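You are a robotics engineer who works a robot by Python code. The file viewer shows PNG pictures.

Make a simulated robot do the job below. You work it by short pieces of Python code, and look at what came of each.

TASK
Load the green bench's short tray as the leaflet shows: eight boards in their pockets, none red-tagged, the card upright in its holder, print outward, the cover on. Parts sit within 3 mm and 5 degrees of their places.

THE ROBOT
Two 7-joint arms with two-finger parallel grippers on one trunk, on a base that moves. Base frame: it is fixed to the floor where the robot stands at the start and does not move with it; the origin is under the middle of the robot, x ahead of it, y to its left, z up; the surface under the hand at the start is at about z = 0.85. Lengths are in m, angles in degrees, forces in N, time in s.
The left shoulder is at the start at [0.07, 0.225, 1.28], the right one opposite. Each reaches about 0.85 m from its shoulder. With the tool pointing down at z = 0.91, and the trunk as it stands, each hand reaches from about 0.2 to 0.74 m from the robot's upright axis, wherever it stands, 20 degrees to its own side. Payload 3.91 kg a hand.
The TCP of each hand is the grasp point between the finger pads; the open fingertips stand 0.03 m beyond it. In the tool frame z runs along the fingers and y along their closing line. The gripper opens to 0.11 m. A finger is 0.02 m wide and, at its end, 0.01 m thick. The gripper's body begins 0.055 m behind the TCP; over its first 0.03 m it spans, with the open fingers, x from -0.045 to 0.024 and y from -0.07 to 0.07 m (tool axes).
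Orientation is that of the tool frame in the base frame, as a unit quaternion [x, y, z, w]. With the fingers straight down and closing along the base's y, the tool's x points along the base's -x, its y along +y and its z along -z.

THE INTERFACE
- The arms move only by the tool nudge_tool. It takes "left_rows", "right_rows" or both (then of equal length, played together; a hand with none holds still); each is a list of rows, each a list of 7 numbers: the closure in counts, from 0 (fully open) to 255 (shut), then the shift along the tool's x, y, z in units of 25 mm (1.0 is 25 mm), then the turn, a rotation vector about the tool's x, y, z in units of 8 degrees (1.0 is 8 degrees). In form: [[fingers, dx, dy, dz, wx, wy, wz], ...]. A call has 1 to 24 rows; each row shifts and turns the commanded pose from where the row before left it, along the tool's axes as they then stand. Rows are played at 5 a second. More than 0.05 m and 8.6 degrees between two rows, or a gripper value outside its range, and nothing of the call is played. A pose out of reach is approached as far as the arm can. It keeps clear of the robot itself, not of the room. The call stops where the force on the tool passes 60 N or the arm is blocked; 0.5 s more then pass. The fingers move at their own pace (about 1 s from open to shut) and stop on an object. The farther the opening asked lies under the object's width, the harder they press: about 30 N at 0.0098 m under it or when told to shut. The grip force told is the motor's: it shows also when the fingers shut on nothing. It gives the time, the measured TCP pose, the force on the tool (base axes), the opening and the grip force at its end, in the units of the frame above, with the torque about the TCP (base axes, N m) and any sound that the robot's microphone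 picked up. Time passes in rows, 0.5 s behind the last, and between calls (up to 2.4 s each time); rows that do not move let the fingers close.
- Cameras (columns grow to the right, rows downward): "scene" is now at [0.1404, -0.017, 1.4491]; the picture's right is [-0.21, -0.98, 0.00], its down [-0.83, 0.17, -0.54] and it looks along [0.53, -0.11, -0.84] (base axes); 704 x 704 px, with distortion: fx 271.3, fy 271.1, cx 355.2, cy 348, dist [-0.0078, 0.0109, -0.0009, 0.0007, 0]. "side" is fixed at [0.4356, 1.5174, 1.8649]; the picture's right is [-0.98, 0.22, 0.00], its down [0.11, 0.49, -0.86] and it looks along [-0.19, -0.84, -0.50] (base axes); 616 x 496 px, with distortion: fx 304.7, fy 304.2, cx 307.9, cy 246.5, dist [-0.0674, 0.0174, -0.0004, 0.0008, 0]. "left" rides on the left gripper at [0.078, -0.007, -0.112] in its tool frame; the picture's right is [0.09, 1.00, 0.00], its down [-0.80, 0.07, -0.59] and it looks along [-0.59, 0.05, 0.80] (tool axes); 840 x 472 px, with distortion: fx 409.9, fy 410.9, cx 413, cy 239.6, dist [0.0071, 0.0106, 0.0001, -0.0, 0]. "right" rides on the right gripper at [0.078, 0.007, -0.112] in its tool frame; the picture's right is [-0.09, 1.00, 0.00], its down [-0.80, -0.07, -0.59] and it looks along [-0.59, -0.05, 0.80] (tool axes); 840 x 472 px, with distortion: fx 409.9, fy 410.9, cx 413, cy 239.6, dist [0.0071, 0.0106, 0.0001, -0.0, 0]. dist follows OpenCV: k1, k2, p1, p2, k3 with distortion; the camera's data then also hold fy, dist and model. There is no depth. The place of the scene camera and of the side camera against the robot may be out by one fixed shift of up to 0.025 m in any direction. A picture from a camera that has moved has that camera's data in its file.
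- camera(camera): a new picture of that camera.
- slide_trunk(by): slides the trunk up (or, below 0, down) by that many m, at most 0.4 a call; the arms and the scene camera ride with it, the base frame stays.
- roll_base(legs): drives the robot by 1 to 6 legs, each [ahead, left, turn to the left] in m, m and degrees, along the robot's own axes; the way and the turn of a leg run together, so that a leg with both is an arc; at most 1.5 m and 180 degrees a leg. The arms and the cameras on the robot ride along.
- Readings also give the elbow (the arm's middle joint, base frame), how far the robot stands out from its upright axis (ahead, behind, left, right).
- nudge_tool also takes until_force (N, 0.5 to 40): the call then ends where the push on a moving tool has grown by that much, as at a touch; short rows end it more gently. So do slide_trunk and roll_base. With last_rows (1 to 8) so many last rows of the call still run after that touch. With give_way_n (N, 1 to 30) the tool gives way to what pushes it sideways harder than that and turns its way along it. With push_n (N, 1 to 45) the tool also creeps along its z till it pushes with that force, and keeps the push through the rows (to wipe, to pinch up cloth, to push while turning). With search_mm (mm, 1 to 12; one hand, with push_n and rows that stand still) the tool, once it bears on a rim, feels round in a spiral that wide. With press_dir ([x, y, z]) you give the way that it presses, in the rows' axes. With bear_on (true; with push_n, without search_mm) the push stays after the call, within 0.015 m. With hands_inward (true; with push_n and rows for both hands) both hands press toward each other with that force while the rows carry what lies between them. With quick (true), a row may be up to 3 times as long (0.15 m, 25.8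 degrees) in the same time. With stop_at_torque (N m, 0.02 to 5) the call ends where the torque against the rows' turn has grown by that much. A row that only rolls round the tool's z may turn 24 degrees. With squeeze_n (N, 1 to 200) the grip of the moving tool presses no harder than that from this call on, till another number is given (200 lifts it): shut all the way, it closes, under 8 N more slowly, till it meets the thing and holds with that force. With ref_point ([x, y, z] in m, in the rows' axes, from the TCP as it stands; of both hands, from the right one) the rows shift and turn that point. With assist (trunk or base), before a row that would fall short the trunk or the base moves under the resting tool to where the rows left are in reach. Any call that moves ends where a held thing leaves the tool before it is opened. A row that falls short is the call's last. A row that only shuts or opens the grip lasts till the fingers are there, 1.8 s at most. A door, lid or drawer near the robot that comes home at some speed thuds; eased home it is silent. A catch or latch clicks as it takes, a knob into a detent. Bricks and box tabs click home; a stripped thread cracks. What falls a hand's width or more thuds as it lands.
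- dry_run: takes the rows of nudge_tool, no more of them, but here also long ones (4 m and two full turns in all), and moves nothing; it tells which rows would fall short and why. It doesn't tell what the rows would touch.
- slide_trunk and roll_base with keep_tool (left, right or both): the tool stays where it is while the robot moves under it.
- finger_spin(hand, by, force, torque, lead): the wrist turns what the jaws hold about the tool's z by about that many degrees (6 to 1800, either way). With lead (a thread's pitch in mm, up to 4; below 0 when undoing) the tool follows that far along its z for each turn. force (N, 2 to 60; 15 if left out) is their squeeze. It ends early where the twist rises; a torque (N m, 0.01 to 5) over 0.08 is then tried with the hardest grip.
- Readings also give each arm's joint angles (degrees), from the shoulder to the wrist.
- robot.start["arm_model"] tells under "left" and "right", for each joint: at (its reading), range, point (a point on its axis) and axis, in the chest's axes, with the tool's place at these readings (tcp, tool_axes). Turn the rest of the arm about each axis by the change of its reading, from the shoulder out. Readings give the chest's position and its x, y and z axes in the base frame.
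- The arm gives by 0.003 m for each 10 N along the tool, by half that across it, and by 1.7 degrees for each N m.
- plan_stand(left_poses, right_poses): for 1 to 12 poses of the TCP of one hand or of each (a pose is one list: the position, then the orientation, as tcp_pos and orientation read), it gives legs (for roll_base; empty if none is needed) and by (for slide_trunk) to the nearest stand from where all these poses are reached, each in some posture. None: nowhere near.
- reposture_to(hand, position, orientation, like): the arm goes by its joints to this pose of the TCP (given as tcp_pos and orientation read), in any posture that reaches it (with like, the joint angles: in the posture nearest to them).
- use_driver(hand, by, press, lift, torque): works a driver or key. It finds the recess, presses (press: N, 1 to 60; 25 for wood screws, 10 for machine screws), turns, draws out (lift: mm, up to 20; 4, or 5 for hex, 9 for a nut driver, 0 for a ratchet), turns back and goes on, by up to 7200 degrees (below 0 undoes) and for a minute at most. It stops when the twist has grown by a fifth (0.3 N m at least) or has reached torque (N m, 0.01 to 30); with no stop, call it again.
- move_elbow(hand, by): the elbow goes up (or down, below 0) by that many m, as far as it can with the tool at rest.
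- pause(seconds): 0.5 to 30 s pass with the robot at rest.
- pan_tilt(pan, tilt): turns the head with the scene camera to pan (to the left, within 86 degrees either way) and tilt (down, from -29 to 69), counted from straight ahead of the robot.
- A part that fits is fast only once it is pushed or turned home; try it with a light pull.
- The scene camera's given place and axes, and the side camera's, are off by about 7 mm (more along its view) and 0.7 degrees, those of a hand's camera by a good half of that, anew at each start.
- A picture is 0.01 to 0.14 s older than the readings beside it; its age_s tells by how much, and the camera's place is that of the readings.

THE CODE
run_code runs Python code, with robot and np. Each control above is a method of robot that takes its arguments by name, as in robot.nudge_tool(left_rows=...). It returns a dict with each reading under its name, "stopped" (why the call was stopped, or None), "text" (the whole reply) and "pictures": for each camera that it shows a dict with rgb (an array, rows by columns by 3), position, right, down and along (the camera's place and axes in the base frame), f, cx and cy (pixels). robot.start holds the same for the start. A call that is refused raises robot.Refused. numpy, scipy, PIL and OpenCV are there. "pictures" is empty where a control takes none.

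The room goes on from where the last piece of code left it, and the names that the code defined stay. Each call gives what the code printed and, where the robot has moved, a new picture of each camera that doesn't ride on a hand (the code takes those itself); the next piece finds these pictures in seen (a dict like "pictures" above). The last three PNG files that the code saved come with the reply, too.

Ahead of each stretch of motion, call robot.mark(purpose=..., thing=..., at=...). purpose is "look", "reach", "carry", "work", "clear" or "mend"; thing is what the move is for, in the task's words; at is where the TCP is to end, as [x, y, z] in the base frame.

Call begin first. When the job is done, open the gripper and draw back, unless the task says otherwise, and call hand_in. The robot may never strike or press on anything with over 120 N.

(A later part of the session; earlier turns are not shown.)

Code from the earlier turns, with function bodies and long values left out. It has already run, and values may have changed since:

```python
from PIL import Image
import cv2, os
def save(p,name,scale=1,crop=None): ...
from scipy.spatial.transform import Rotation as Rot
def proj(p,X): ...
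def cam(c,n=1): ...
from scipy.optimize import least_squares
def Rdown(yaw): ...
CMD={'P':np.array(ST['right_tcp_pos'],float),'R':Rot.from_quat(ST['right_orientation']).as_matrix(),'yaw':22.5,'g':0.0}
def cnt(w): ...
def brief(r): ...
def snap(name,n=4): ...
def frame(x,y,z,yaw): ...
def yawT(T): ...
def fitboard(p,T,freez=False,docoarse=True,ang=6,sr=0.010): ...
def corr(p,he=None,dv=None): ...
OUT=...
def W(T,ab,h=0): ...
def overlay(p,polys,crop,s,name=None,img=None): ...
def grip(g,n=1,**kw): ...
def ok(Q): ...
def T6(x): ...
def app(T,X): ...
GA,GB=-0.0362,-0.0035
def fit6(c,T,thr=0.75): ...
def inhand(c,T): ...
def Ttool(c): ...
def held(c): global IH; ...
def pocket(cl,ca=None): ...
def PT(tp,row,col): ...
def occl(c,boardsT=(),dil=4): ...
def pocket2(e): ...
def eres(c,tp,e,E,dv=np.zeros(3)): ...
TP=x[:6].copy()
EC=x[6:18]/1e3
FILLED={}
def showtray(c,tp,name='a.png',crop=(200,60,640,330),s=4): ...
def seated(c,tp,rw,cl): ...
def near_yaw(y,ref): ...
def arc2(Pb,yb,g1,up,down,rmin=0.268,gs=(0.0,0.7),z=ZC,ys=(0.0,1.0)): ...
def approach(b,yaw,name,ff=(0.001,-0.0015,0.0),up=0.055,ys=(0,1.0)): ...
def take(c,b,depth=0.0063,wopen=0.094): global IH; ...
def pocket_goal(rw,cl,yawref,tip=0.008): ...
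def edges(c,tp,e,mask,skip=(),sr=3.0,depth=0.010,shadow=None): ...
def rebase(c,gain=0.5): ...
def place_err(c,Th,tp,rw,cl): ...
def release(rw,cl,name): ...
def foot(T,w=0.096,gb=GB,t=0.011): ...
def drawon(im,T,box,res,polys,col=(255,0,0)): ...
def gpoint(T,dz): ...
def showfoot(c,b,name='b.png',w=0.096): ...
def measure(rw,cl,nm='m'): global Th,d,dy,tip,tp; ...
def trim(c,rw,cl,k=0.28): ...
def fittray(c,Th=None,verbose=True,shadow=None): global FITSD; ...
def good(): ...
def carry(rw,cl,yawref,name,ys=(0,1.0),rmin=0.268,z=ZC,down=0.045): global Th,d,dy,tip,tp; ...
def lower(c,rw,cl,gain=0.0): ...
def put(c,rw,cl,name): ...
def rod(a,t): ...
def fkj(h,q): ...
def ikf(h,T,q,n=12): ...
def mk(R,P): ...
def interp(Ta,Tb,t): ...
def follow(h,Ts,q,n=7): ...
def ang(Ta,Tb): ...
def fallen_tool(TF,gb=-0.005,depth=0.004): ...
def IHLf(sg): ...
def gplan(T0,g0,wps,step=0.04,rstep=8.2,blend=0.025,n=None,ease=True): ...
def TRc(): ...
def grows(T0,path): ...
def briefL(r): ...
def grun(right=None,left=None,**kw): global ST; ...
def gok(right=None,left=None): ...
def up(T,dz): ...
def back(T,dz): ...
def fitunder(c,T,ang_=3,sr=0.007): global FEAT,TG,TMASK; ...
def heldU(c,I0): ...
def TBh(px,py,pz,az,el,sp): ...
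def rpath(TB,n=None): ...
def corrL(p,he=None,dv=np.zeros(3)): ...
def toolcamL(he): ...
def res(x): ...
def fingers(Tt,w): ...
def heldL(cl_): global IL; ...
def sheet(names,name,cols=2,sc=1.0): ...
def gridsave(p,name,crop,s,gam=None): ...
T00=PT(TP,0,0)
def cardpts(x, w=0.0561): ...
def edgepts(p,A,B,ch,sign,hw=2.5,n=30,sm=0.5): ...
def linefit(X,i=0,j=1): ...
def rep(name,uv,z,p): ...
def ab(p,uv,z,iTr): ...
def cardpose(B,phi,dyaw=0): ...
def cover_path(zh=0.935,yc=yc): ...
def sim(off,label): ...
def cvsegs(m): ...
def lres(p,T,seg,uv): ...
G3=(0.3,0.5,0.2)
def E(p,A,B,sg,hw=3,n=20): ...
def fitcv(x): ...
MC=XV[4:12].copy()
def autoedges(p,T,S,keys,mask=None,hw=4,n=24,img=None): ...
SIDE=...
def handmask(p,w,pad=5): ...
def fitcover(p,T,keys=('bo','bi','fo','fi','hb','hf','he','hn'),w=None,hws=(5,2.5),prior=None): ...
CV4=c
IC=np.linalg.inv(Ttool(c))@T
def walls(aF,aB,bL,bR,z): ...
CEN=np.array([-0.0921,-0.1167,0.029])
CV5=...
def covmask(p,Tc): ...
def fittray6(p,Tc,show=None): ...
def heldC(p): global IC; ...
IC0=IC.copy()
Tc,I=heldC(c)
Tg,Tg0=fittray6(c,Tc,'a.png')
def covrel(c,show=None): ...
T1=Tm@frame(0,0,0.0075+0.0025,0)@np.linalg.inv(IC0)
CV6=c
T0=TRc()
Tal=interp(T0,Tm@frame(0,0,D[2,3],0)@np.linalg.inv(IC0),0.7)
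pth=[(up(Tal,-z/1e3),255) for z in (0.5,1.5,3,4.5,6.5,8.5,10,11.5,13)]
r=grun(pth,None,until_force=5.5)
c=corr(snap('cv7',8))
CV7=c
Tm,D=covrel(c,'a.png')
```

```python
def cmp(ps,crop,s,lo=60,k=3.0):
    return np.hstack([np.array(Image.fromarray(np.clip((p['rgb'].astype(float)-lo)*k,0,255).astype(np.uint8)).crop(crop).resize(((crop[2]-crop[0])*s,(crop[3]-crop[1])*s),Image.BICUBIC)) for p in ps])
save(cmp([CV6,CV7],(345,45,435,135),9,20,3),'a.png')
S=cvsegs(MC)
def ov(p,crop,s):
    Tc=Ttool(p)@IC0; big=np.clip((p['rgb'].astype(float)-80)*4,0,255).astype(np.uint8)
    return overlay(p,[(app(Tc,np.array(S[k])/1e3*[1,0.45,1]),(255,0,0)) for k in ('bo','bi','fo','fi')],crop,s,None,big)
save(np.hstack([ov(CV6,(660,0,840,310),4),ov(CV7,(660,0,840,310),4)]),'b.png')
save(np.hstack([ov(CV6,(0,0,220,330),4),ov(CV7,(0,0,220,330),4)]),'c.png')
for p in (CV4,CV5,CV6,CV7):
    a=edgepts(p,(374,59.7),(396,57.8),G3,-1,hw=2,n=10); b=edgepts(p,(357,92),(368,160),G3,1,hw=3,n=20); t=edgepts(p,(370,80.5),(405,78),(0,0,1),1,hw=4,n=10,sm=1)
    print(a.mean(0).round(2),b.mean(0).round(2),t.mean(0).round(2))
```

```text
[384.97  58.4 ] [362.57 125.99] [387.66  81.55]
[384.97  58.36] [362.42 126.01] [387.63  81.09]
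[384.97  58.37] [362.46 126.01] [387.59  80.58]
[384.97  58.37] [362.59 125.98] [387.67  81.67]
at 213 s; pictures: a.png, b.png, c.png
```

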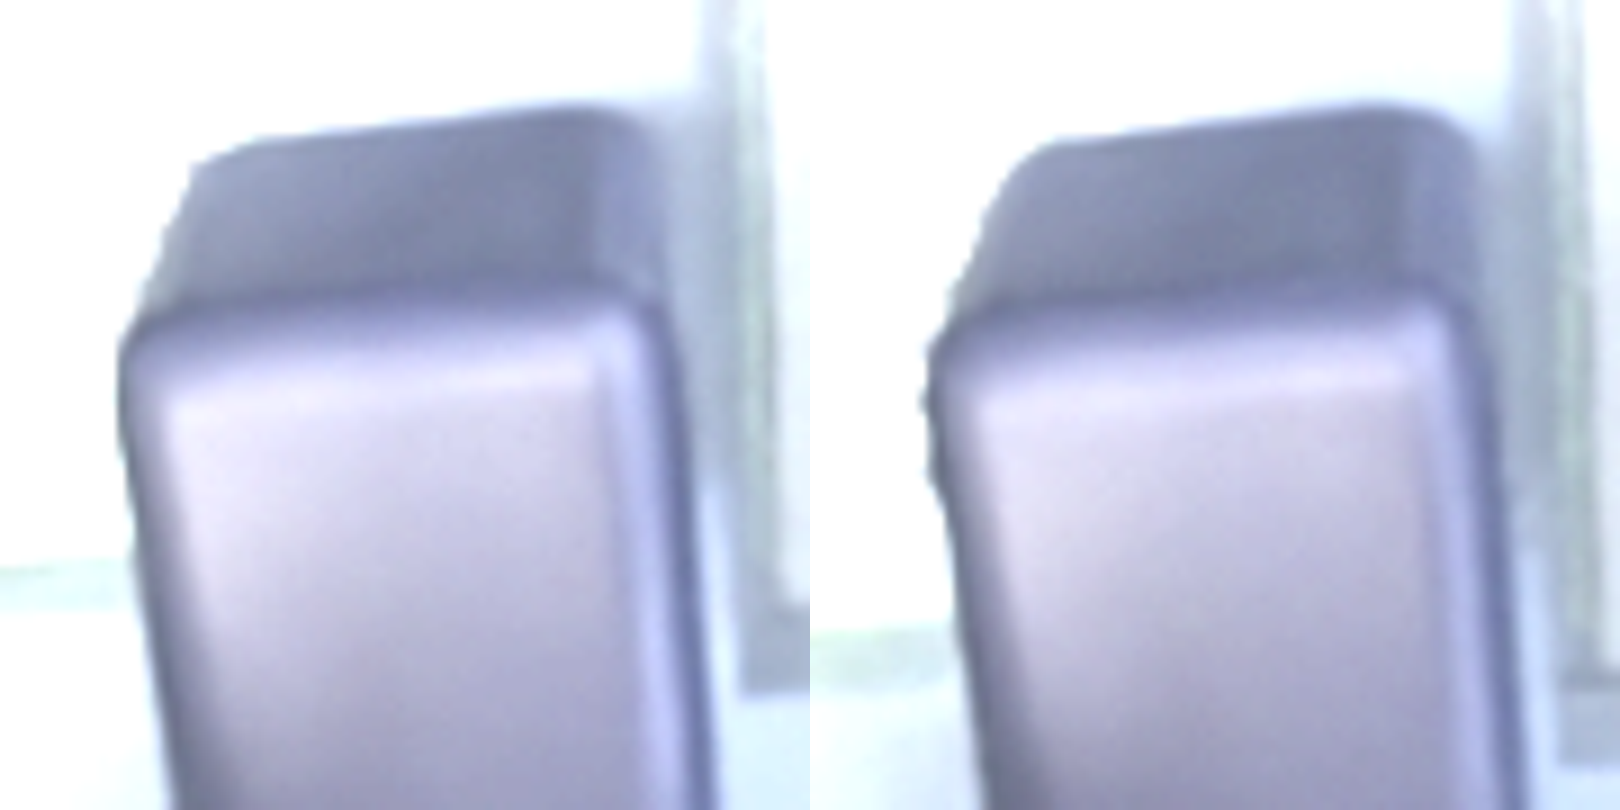

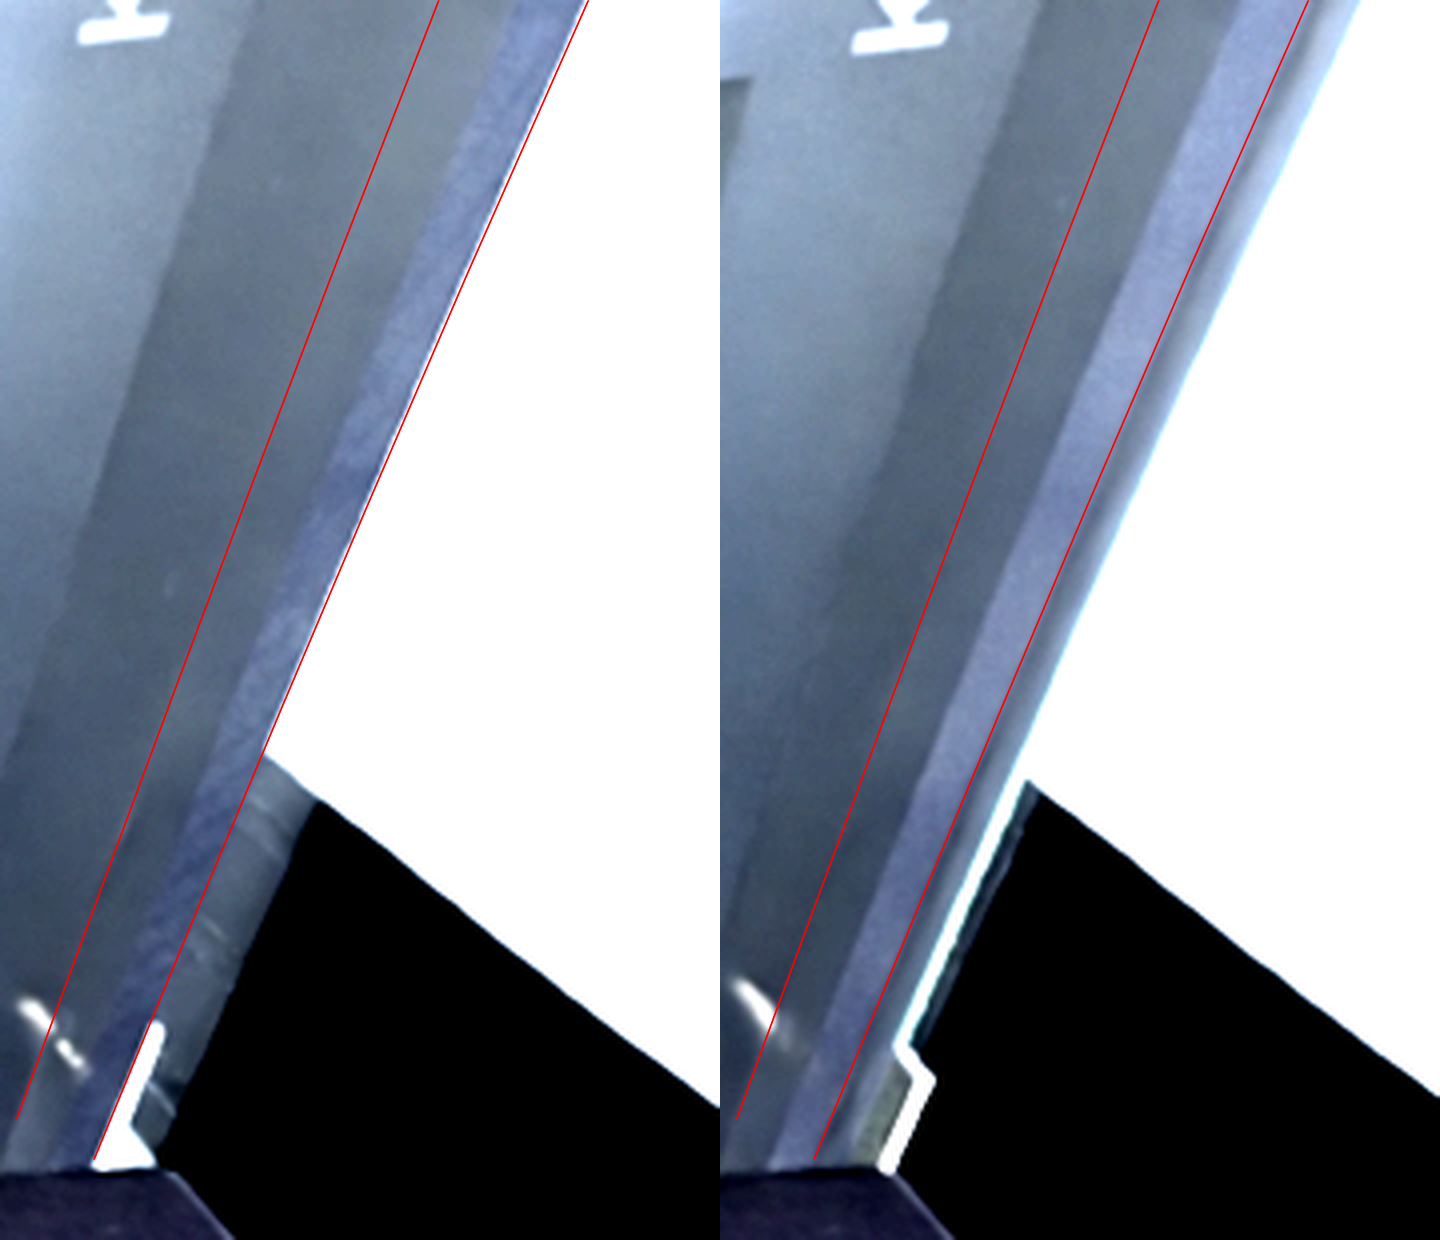

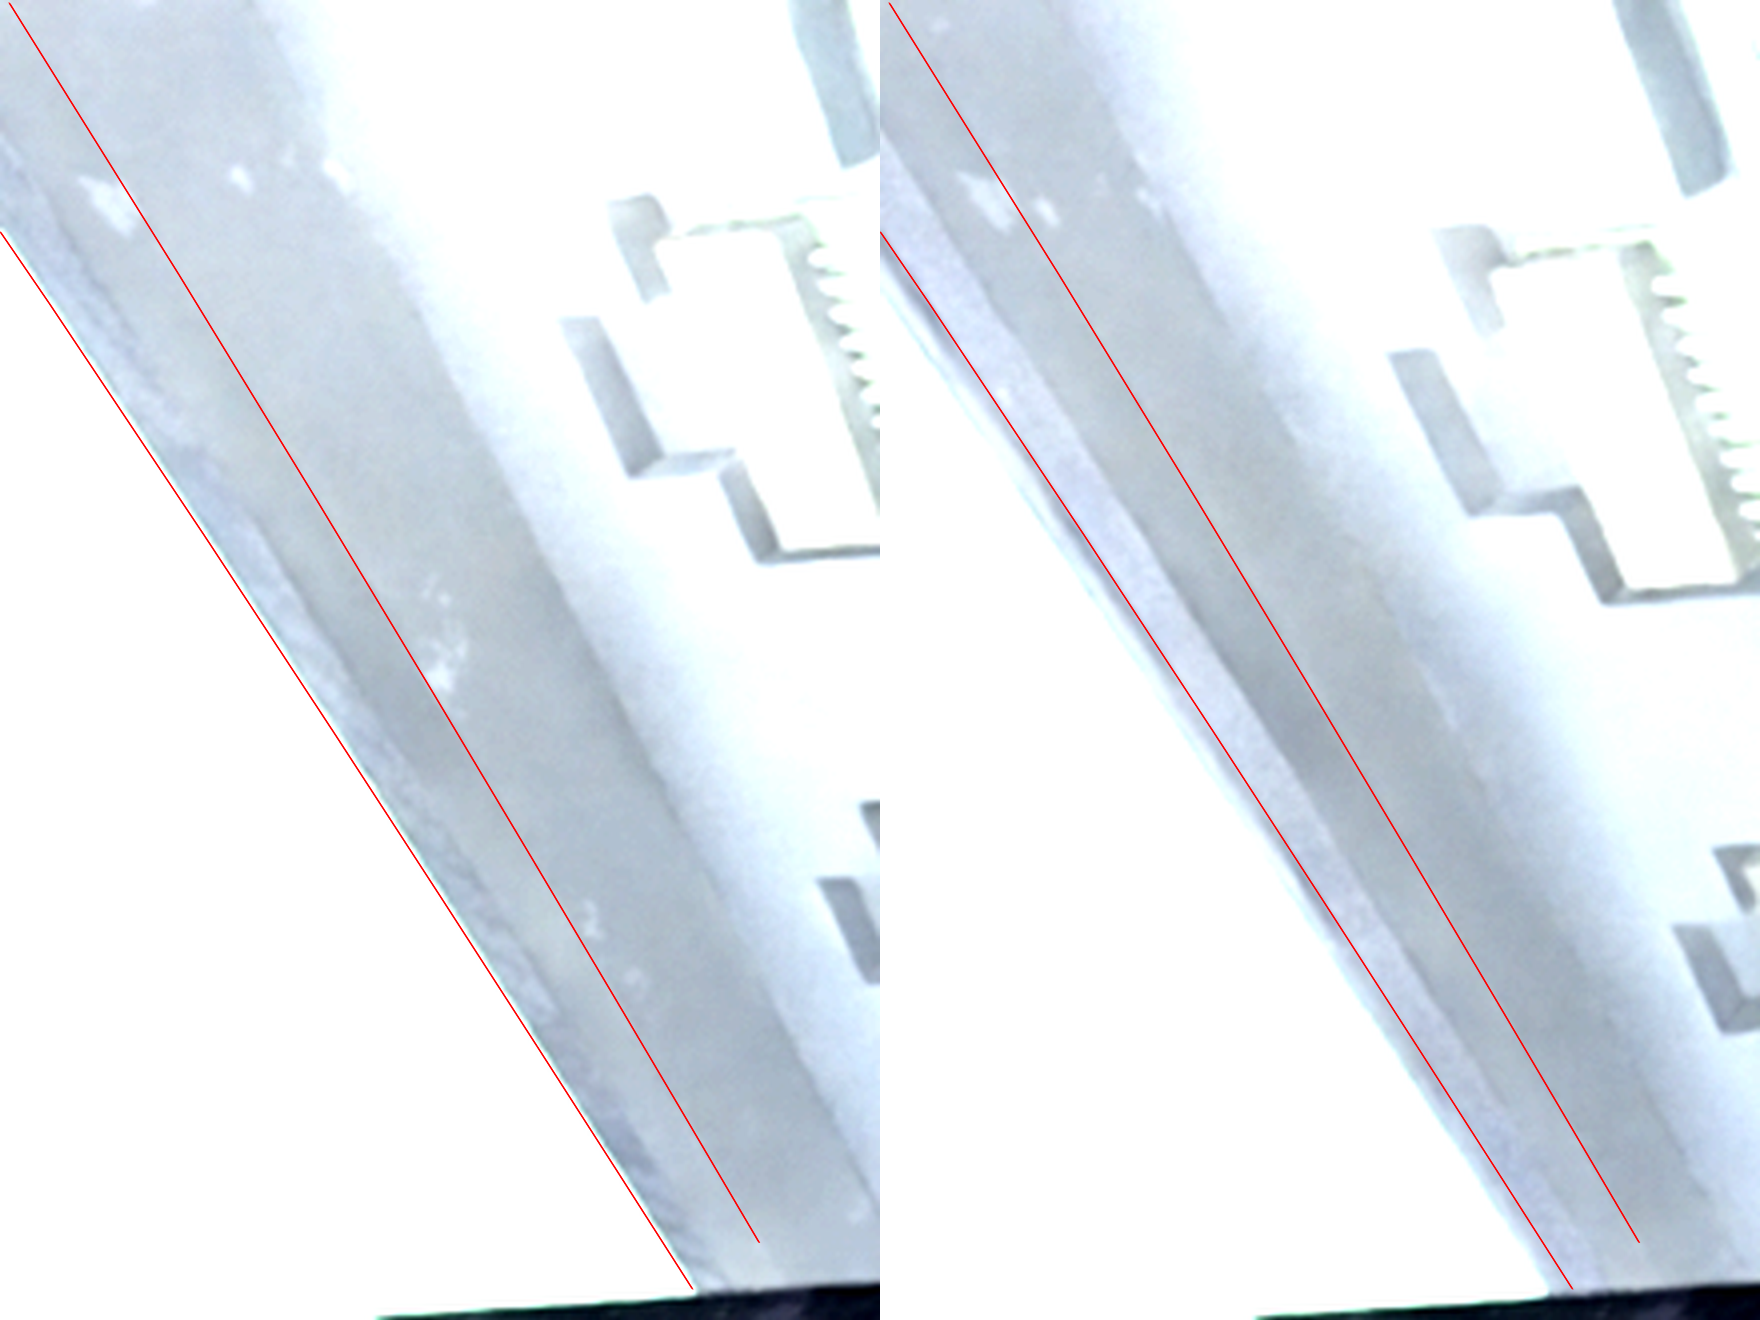

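```python
robot.mark(purpose='work',thing='cover',at=[float(x) for x in c['P']])
r=robot.nudge_tool(right_rows=[[255,0,0,0,0,0,0]]*5,push_n=15); ST=r; brief(r); print(r['right_moment'])
c=corr(snap('cv8',8)); CV8=c; CMD['P']=c['P'].copy(); CMD['R']=c['Rt'].copy(); Tm,D=covrel(c,'a.png')
a=edgepts(c,(374,59.7),(396,57.8),G3,-1,hw=2,n=10); print(a.mean(0))
```

```text
t 213.8 stop None tcp [0.2929, -0.2885, 0.9531] q [-0.553, 0.833, 0.0, -0.002] F [1.7, 2.3, 11.4] w 0.0177 gf 29.3 J [-28.4, 133.3, -110.2, 120.3, 44.3, 17.5, 43.1]
    ["right joints allow a turn about the tool's z of: [140.0, -220.0]"]
[0.16, -0.28, -0.05]
tray [ 424.38 -214.94  885.97  -22.91] n 104 {'wb': (4, -0.77), 'wf': (6, 0.3)} rms 0.19 6dof [-0.05 -0.01 -0.04] [ 0.06 -0.05 -0.02] sd [0.11 0.06 0.07] [0.07 0.1  0.04]
cover in tray [-0.14  0.58  0.17] [0.06 0.   0.08]
[384.969   58.3913]
at 214 s; pictures: scene, side, a.png
```

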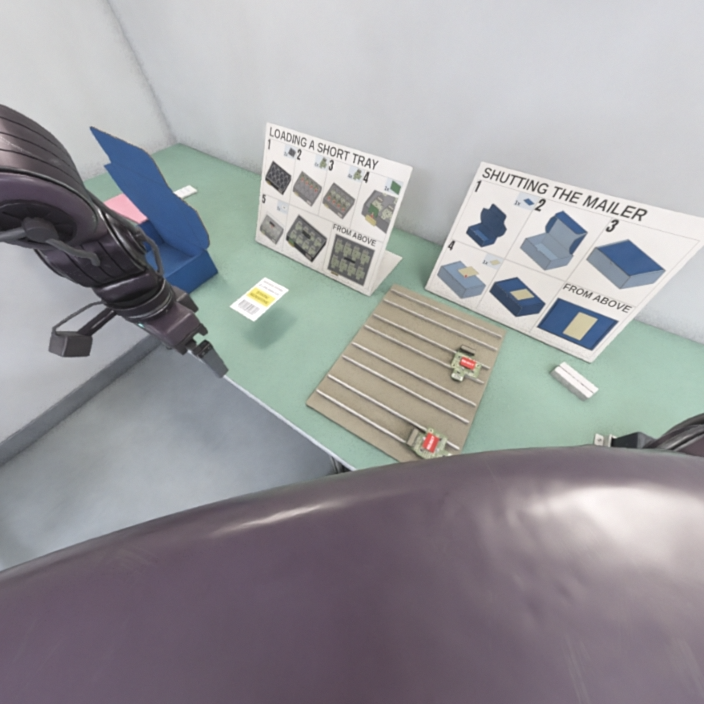

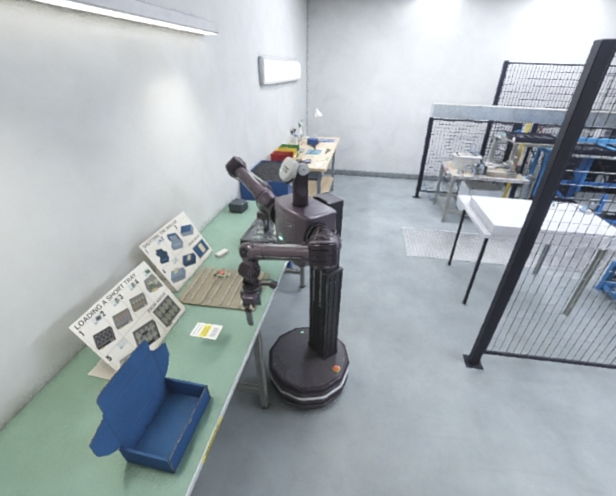

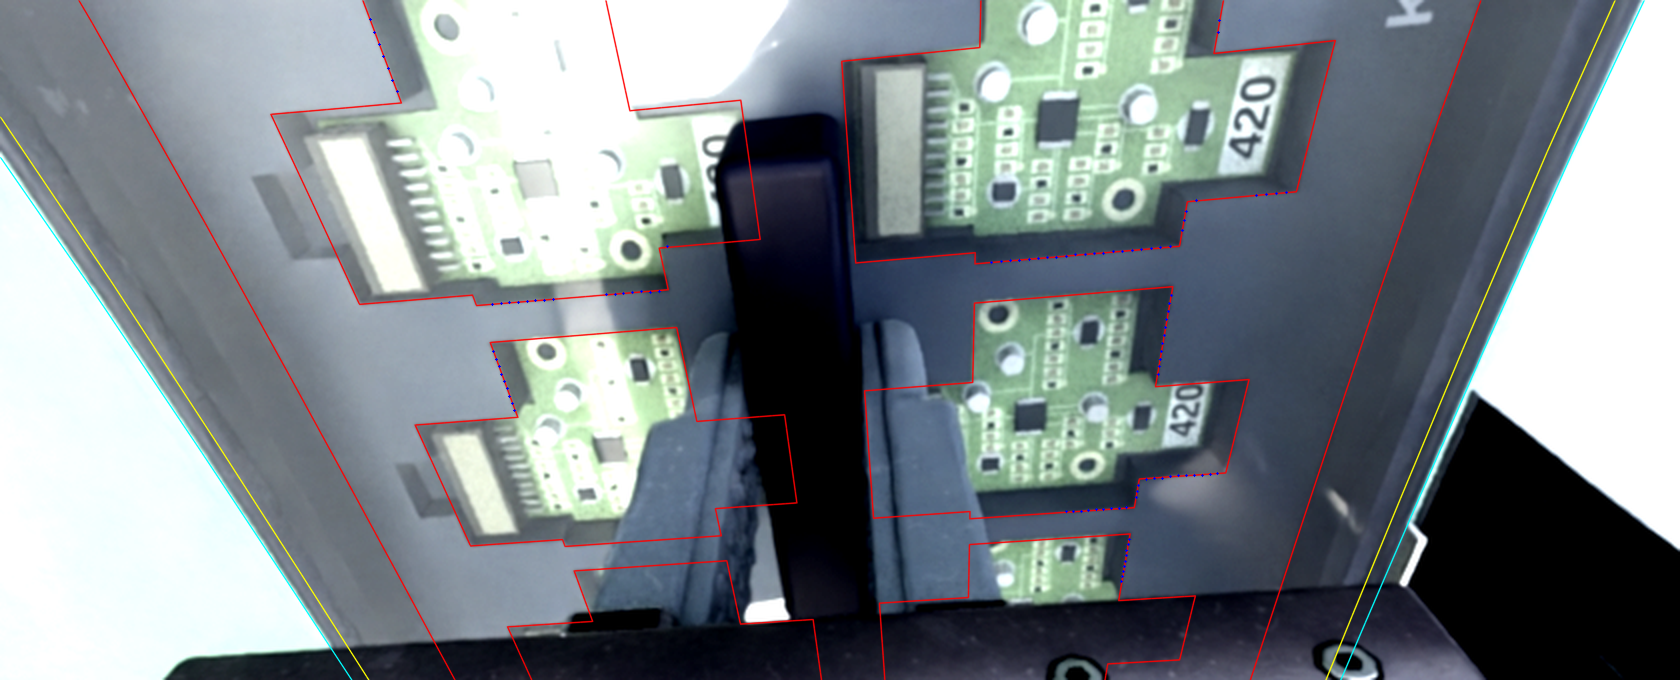

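```python
T0=TRc(); Pf=app(T00,[-0.15,-0.225,1.12-0.8866]); Tf=mk(Rdown(-292.8),Pf)
pth=gplan(T0,cnt(0.04),[(up(T0,0.05),cnt(0.05)),(Tf,0)],step=0.036,blend=0.025)
if gok(pth):
    robot.mark(purpose='clear',thing='cover',at=[float(x) for x in Pf])
    r=grun([(T0,cnt(0.04))],None)
    c=corr(snap('cv9',4))
    r=grun(pth,None); c=corr(snap('fin',10)); FIN=c; save(c,'a.png',2)
    save(cam('side',10),'b.png',10,(205,200,305,262))
```

```text
8 rows: every row is in reach
t 215.6 stop None tcp [0.2926, -0.2876, 0.9531] q [-0.553, 0.833, 0.001, -0.004] F [-0.3, 0.1, -0.4] w 0.0395 gf 0.0 J [-28.6, 133.9, -110.0, 120.8, 44.1, 17.6, 43.1]
    ["right joints allow a turn about the tool's z of: [140.0, -220.0]"]
t 218.3 stop None tcp [0.1954, -0.3667, 1.1168] q [-0.553, 0.833, 0.003, -0.004] F [0.0, -0.3, 0.9] w 0.1095 gf 0.1 J [-11.2, 136.2, -146.9, 98.7, 64.6, 42.1, 45.1]
    ["right joints allow a turn about the tool's z of: [130.0, -210.0]"]
at 218 s; pictures: scene, side, a.png, b.png
```

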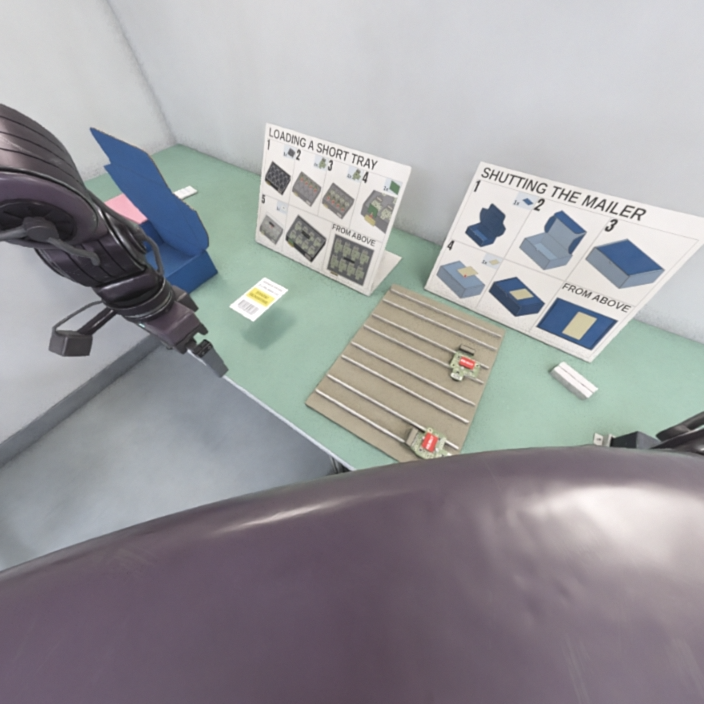

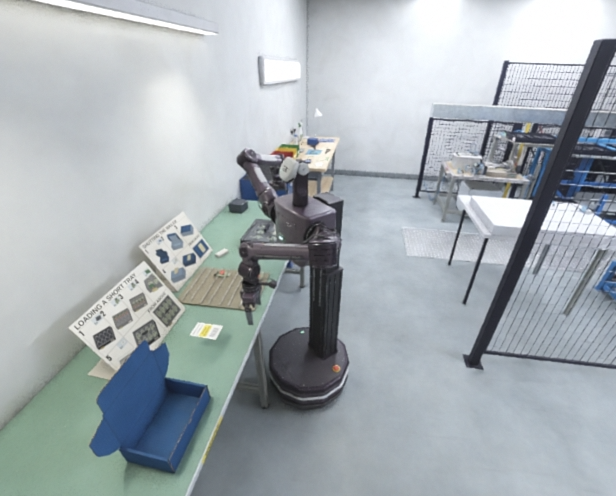

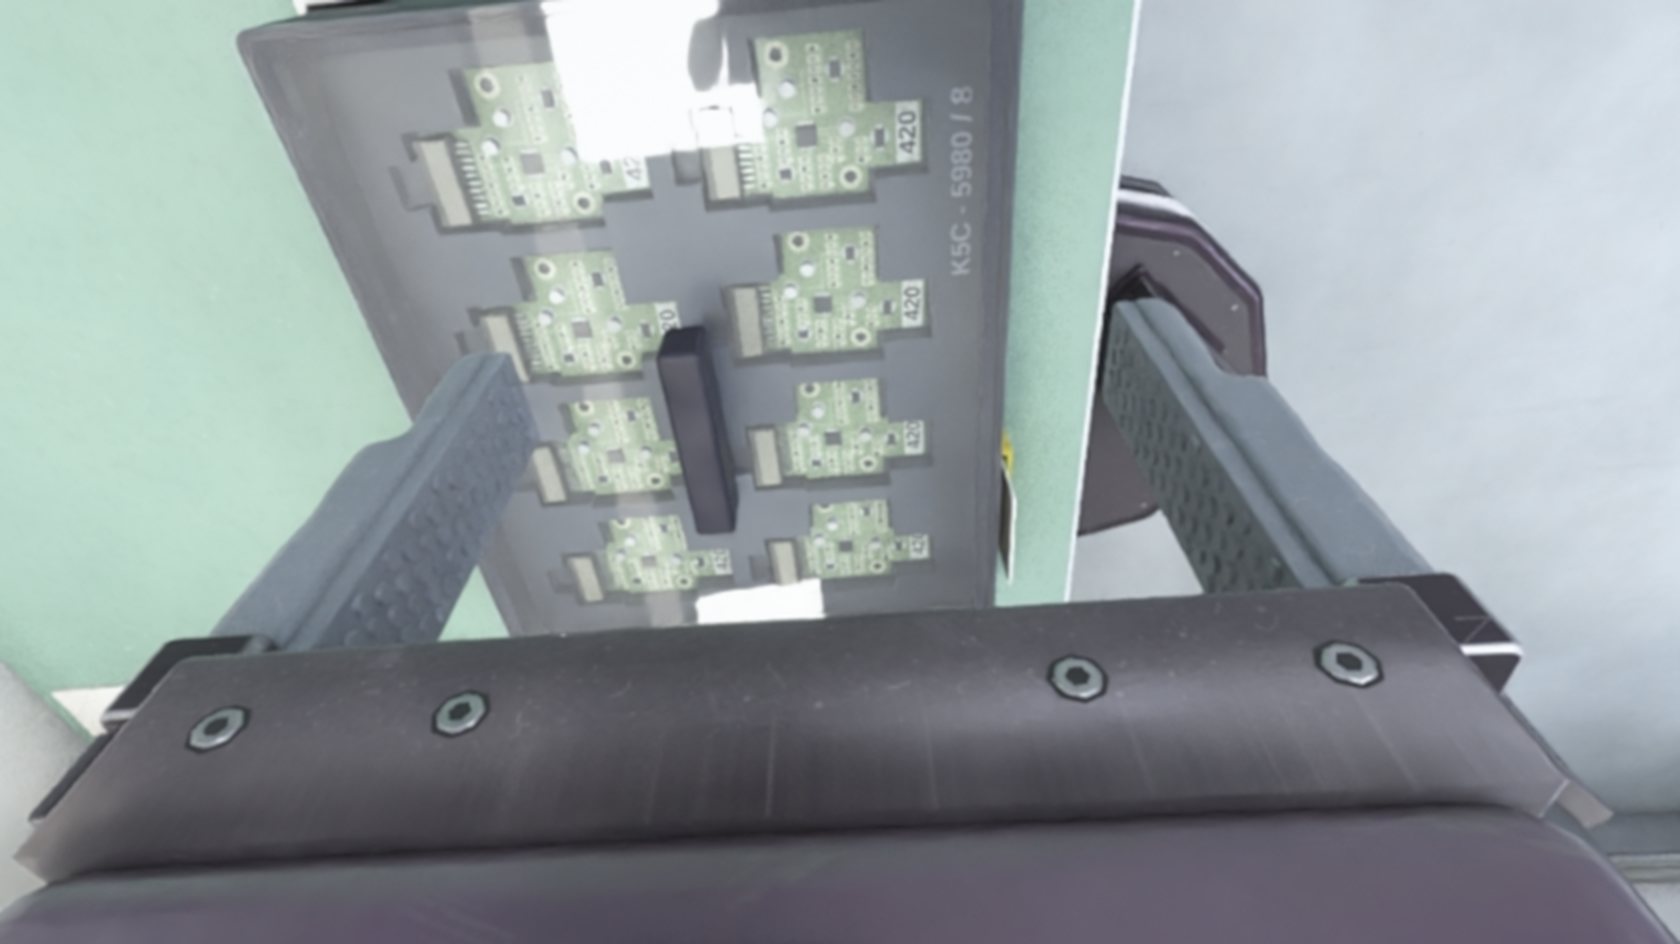

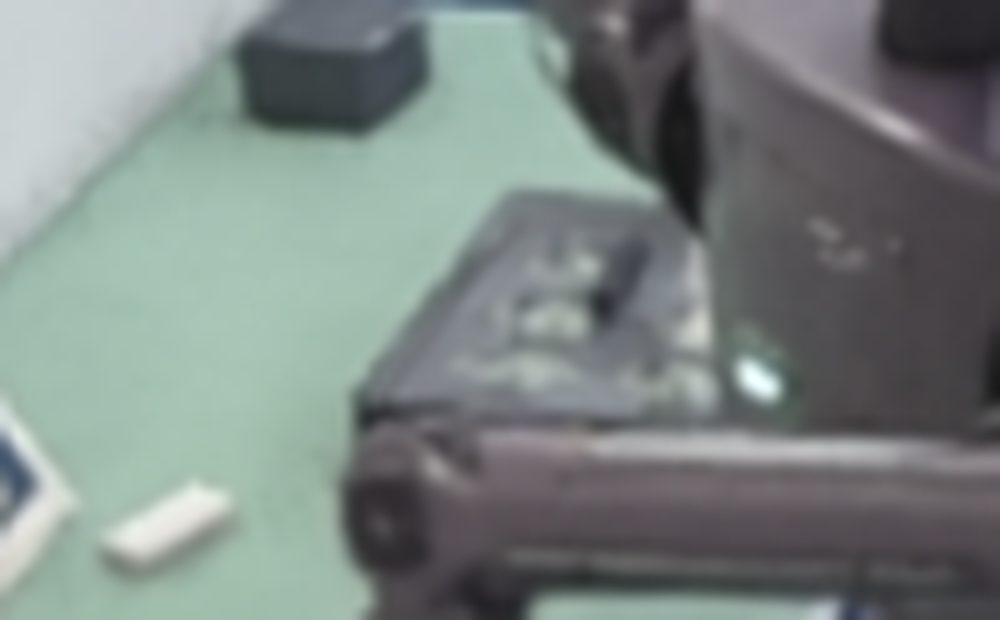

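```python
c=FIN; Tc=T00@frame(*CEN,0); m=covmask(c,Tc); best=None
for da in (0,-2,2):
    for db in (0,-2,2):
        t=TP.copy(); t[:2]+=(T00[:3,:3]@[da,db,0])[:2]; E_=edges(c,t,EC,m,skip=FILLED.keys(),sr=3)
        if best is None or len(E_)>best[0]: best=(len(E_),t,E_)
t=best[1]; E_=best[2]
s=least_squares(lambda x:np.r_[eres(c,np.r_[x,TP[4:6]],EC,E_)/0.4,(x[2]-TP[2])/2,(x[3]-TP[3])/0.4,(x[:2]-TP[:2])/5],t[:4],loss='soft_l1'); t[:4]=s.x; print(t.round(2),len(E_))
for rw in (0,1):
    for cl in range(4):
        try:
            T,F,e=fitboard(c,PT(t,rw,cl)@frame(0,0,-0.009,0),freez=False,ang=3,sr=0.004); D=np.linalg.inv(PT(t,rw,cl))@T
            print((rw,cl),((app(D,[GA,GB,0])-[GA,GB,0])*1e3).round(1)[:2],round(yawT(D),2),len(F),round(e,2))
        except Exception as ex: print((rw,cl),'no fit',ex)
Tt=PT(t,0,0); Tc=Tt@frame(*CEN,0); La,Lb,tt,h,hl,hw,z0,z1=MC
card=np.array([[-229.9,0.5,-31.5],[-229.9,-55.6,-31.5],[-229.9,-55.6,23.3],[-229.9,0.5,23.3]])/1e3
overlay(c,[(W(PT(t,rw,cl),OUT,-0.009),(255,0,0)) for rw in (0,1) for cl in range(4)]+[(app(Tc,walls(-La,La,Lb,-Lb,0)),(255,255,0)),(app(Tc,walls(-hw,hw,hl,-hl,z1-1)),(255,255,0)),(app(Tt,card),(0,0,255))],(100,0,560,330),4,'a.png')
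```

```text
[ 423.01 -217.17  886.26  -22.8   111.49   71.72] 203
(0, 0) [-0.7  0.6] -0.27 10 0.34
(0, 1) [0.7 0.6] -0.08 11 0.25
(0, 2) [-0.8  1.9] 0.27 13 0.43
(0, 3) [-0.4  0.3] 0.23 14 0.35
(1, 0) [ 0.3 -0.3] 0.72 10 0.34
(1, 1) [1.4 0.5] 1.19 15 0.4
(1, 2) [-0.1 -0.1] -1.31 17 0.28
(1, 3) [-0.1 -0.4] 0.04 13 0.22
at 218 s; pictures: a.png
```

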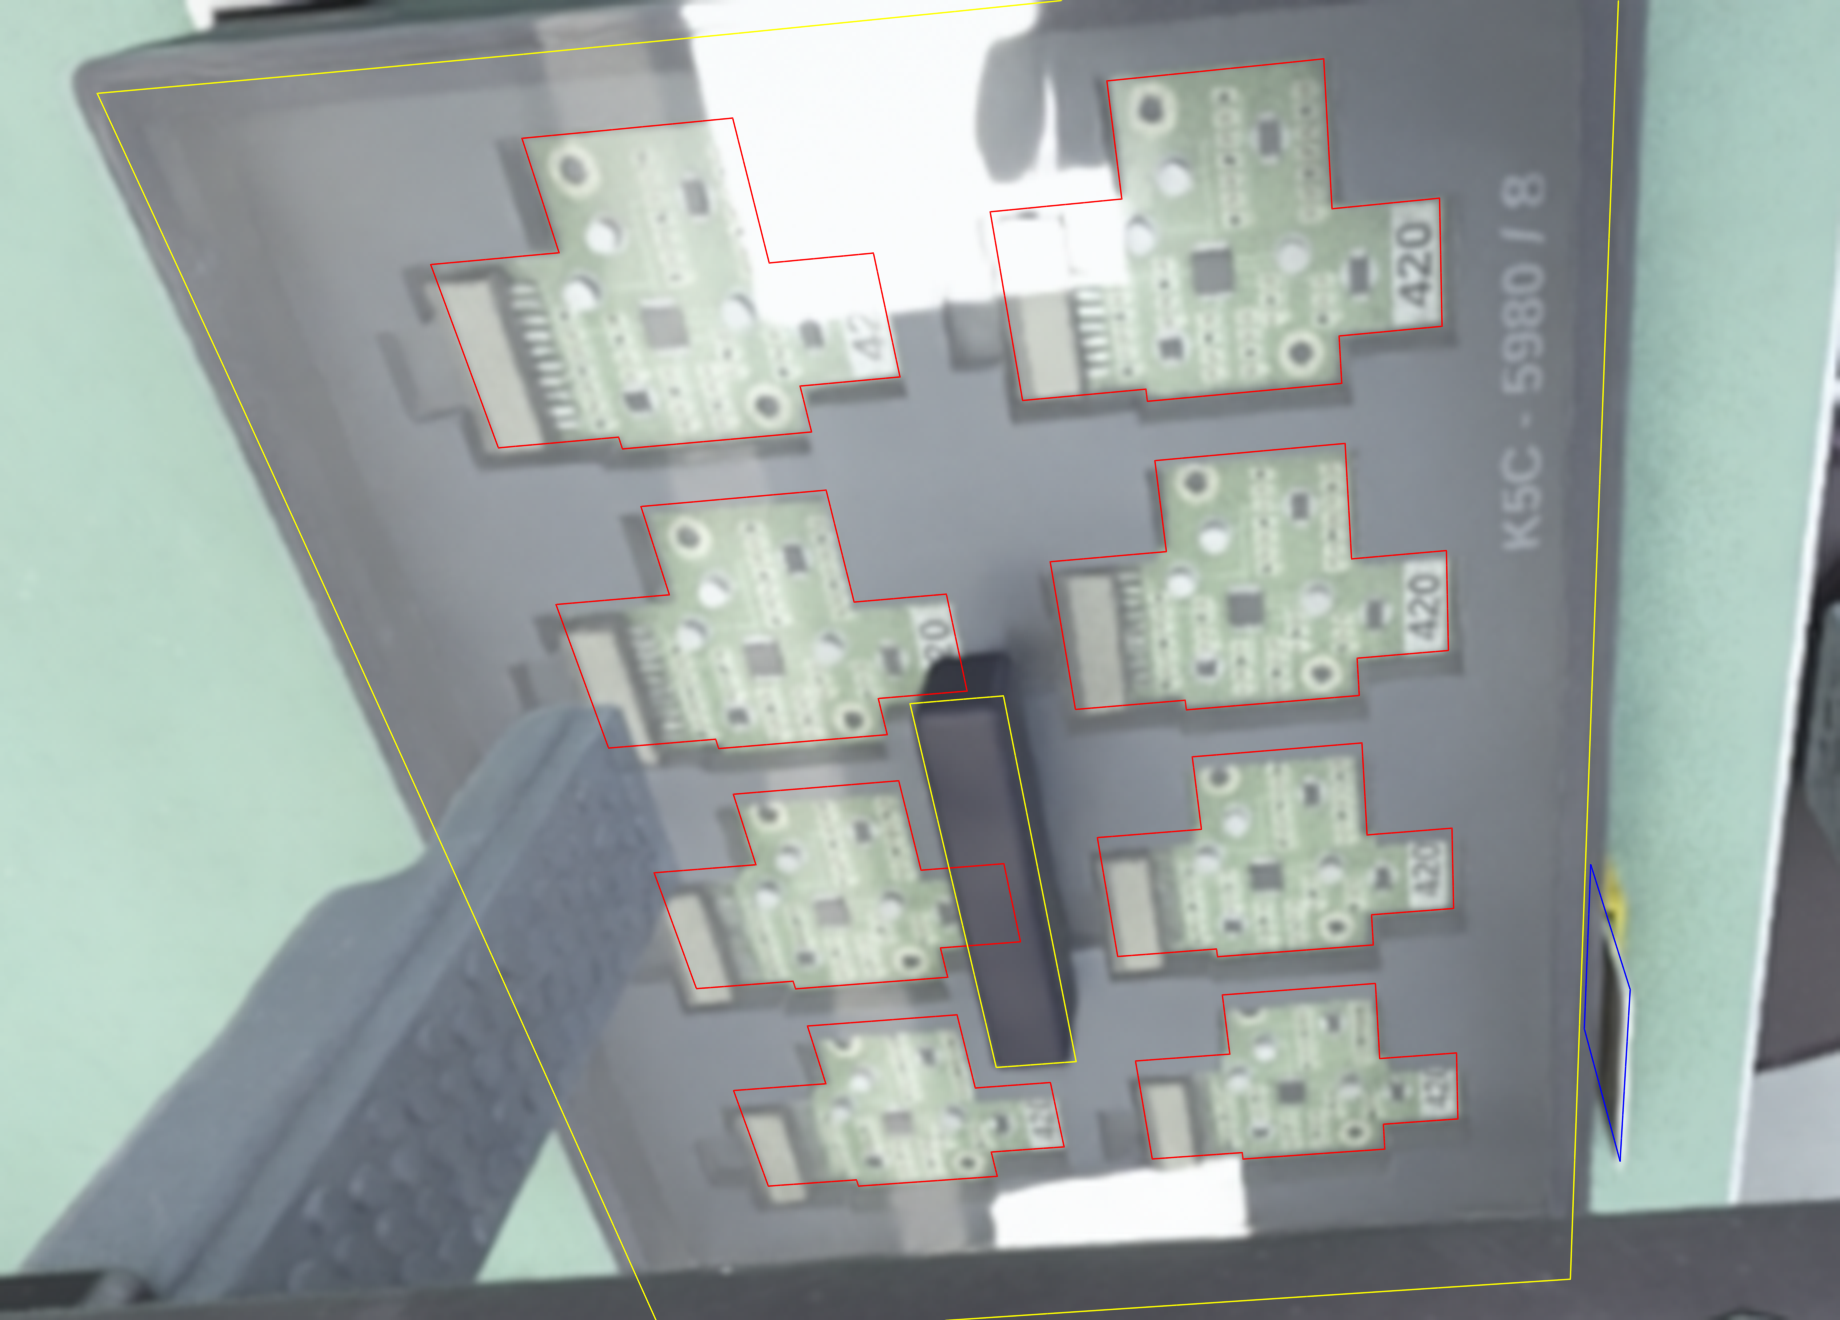

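Request:
hand_in()

```text
Handed in.
```

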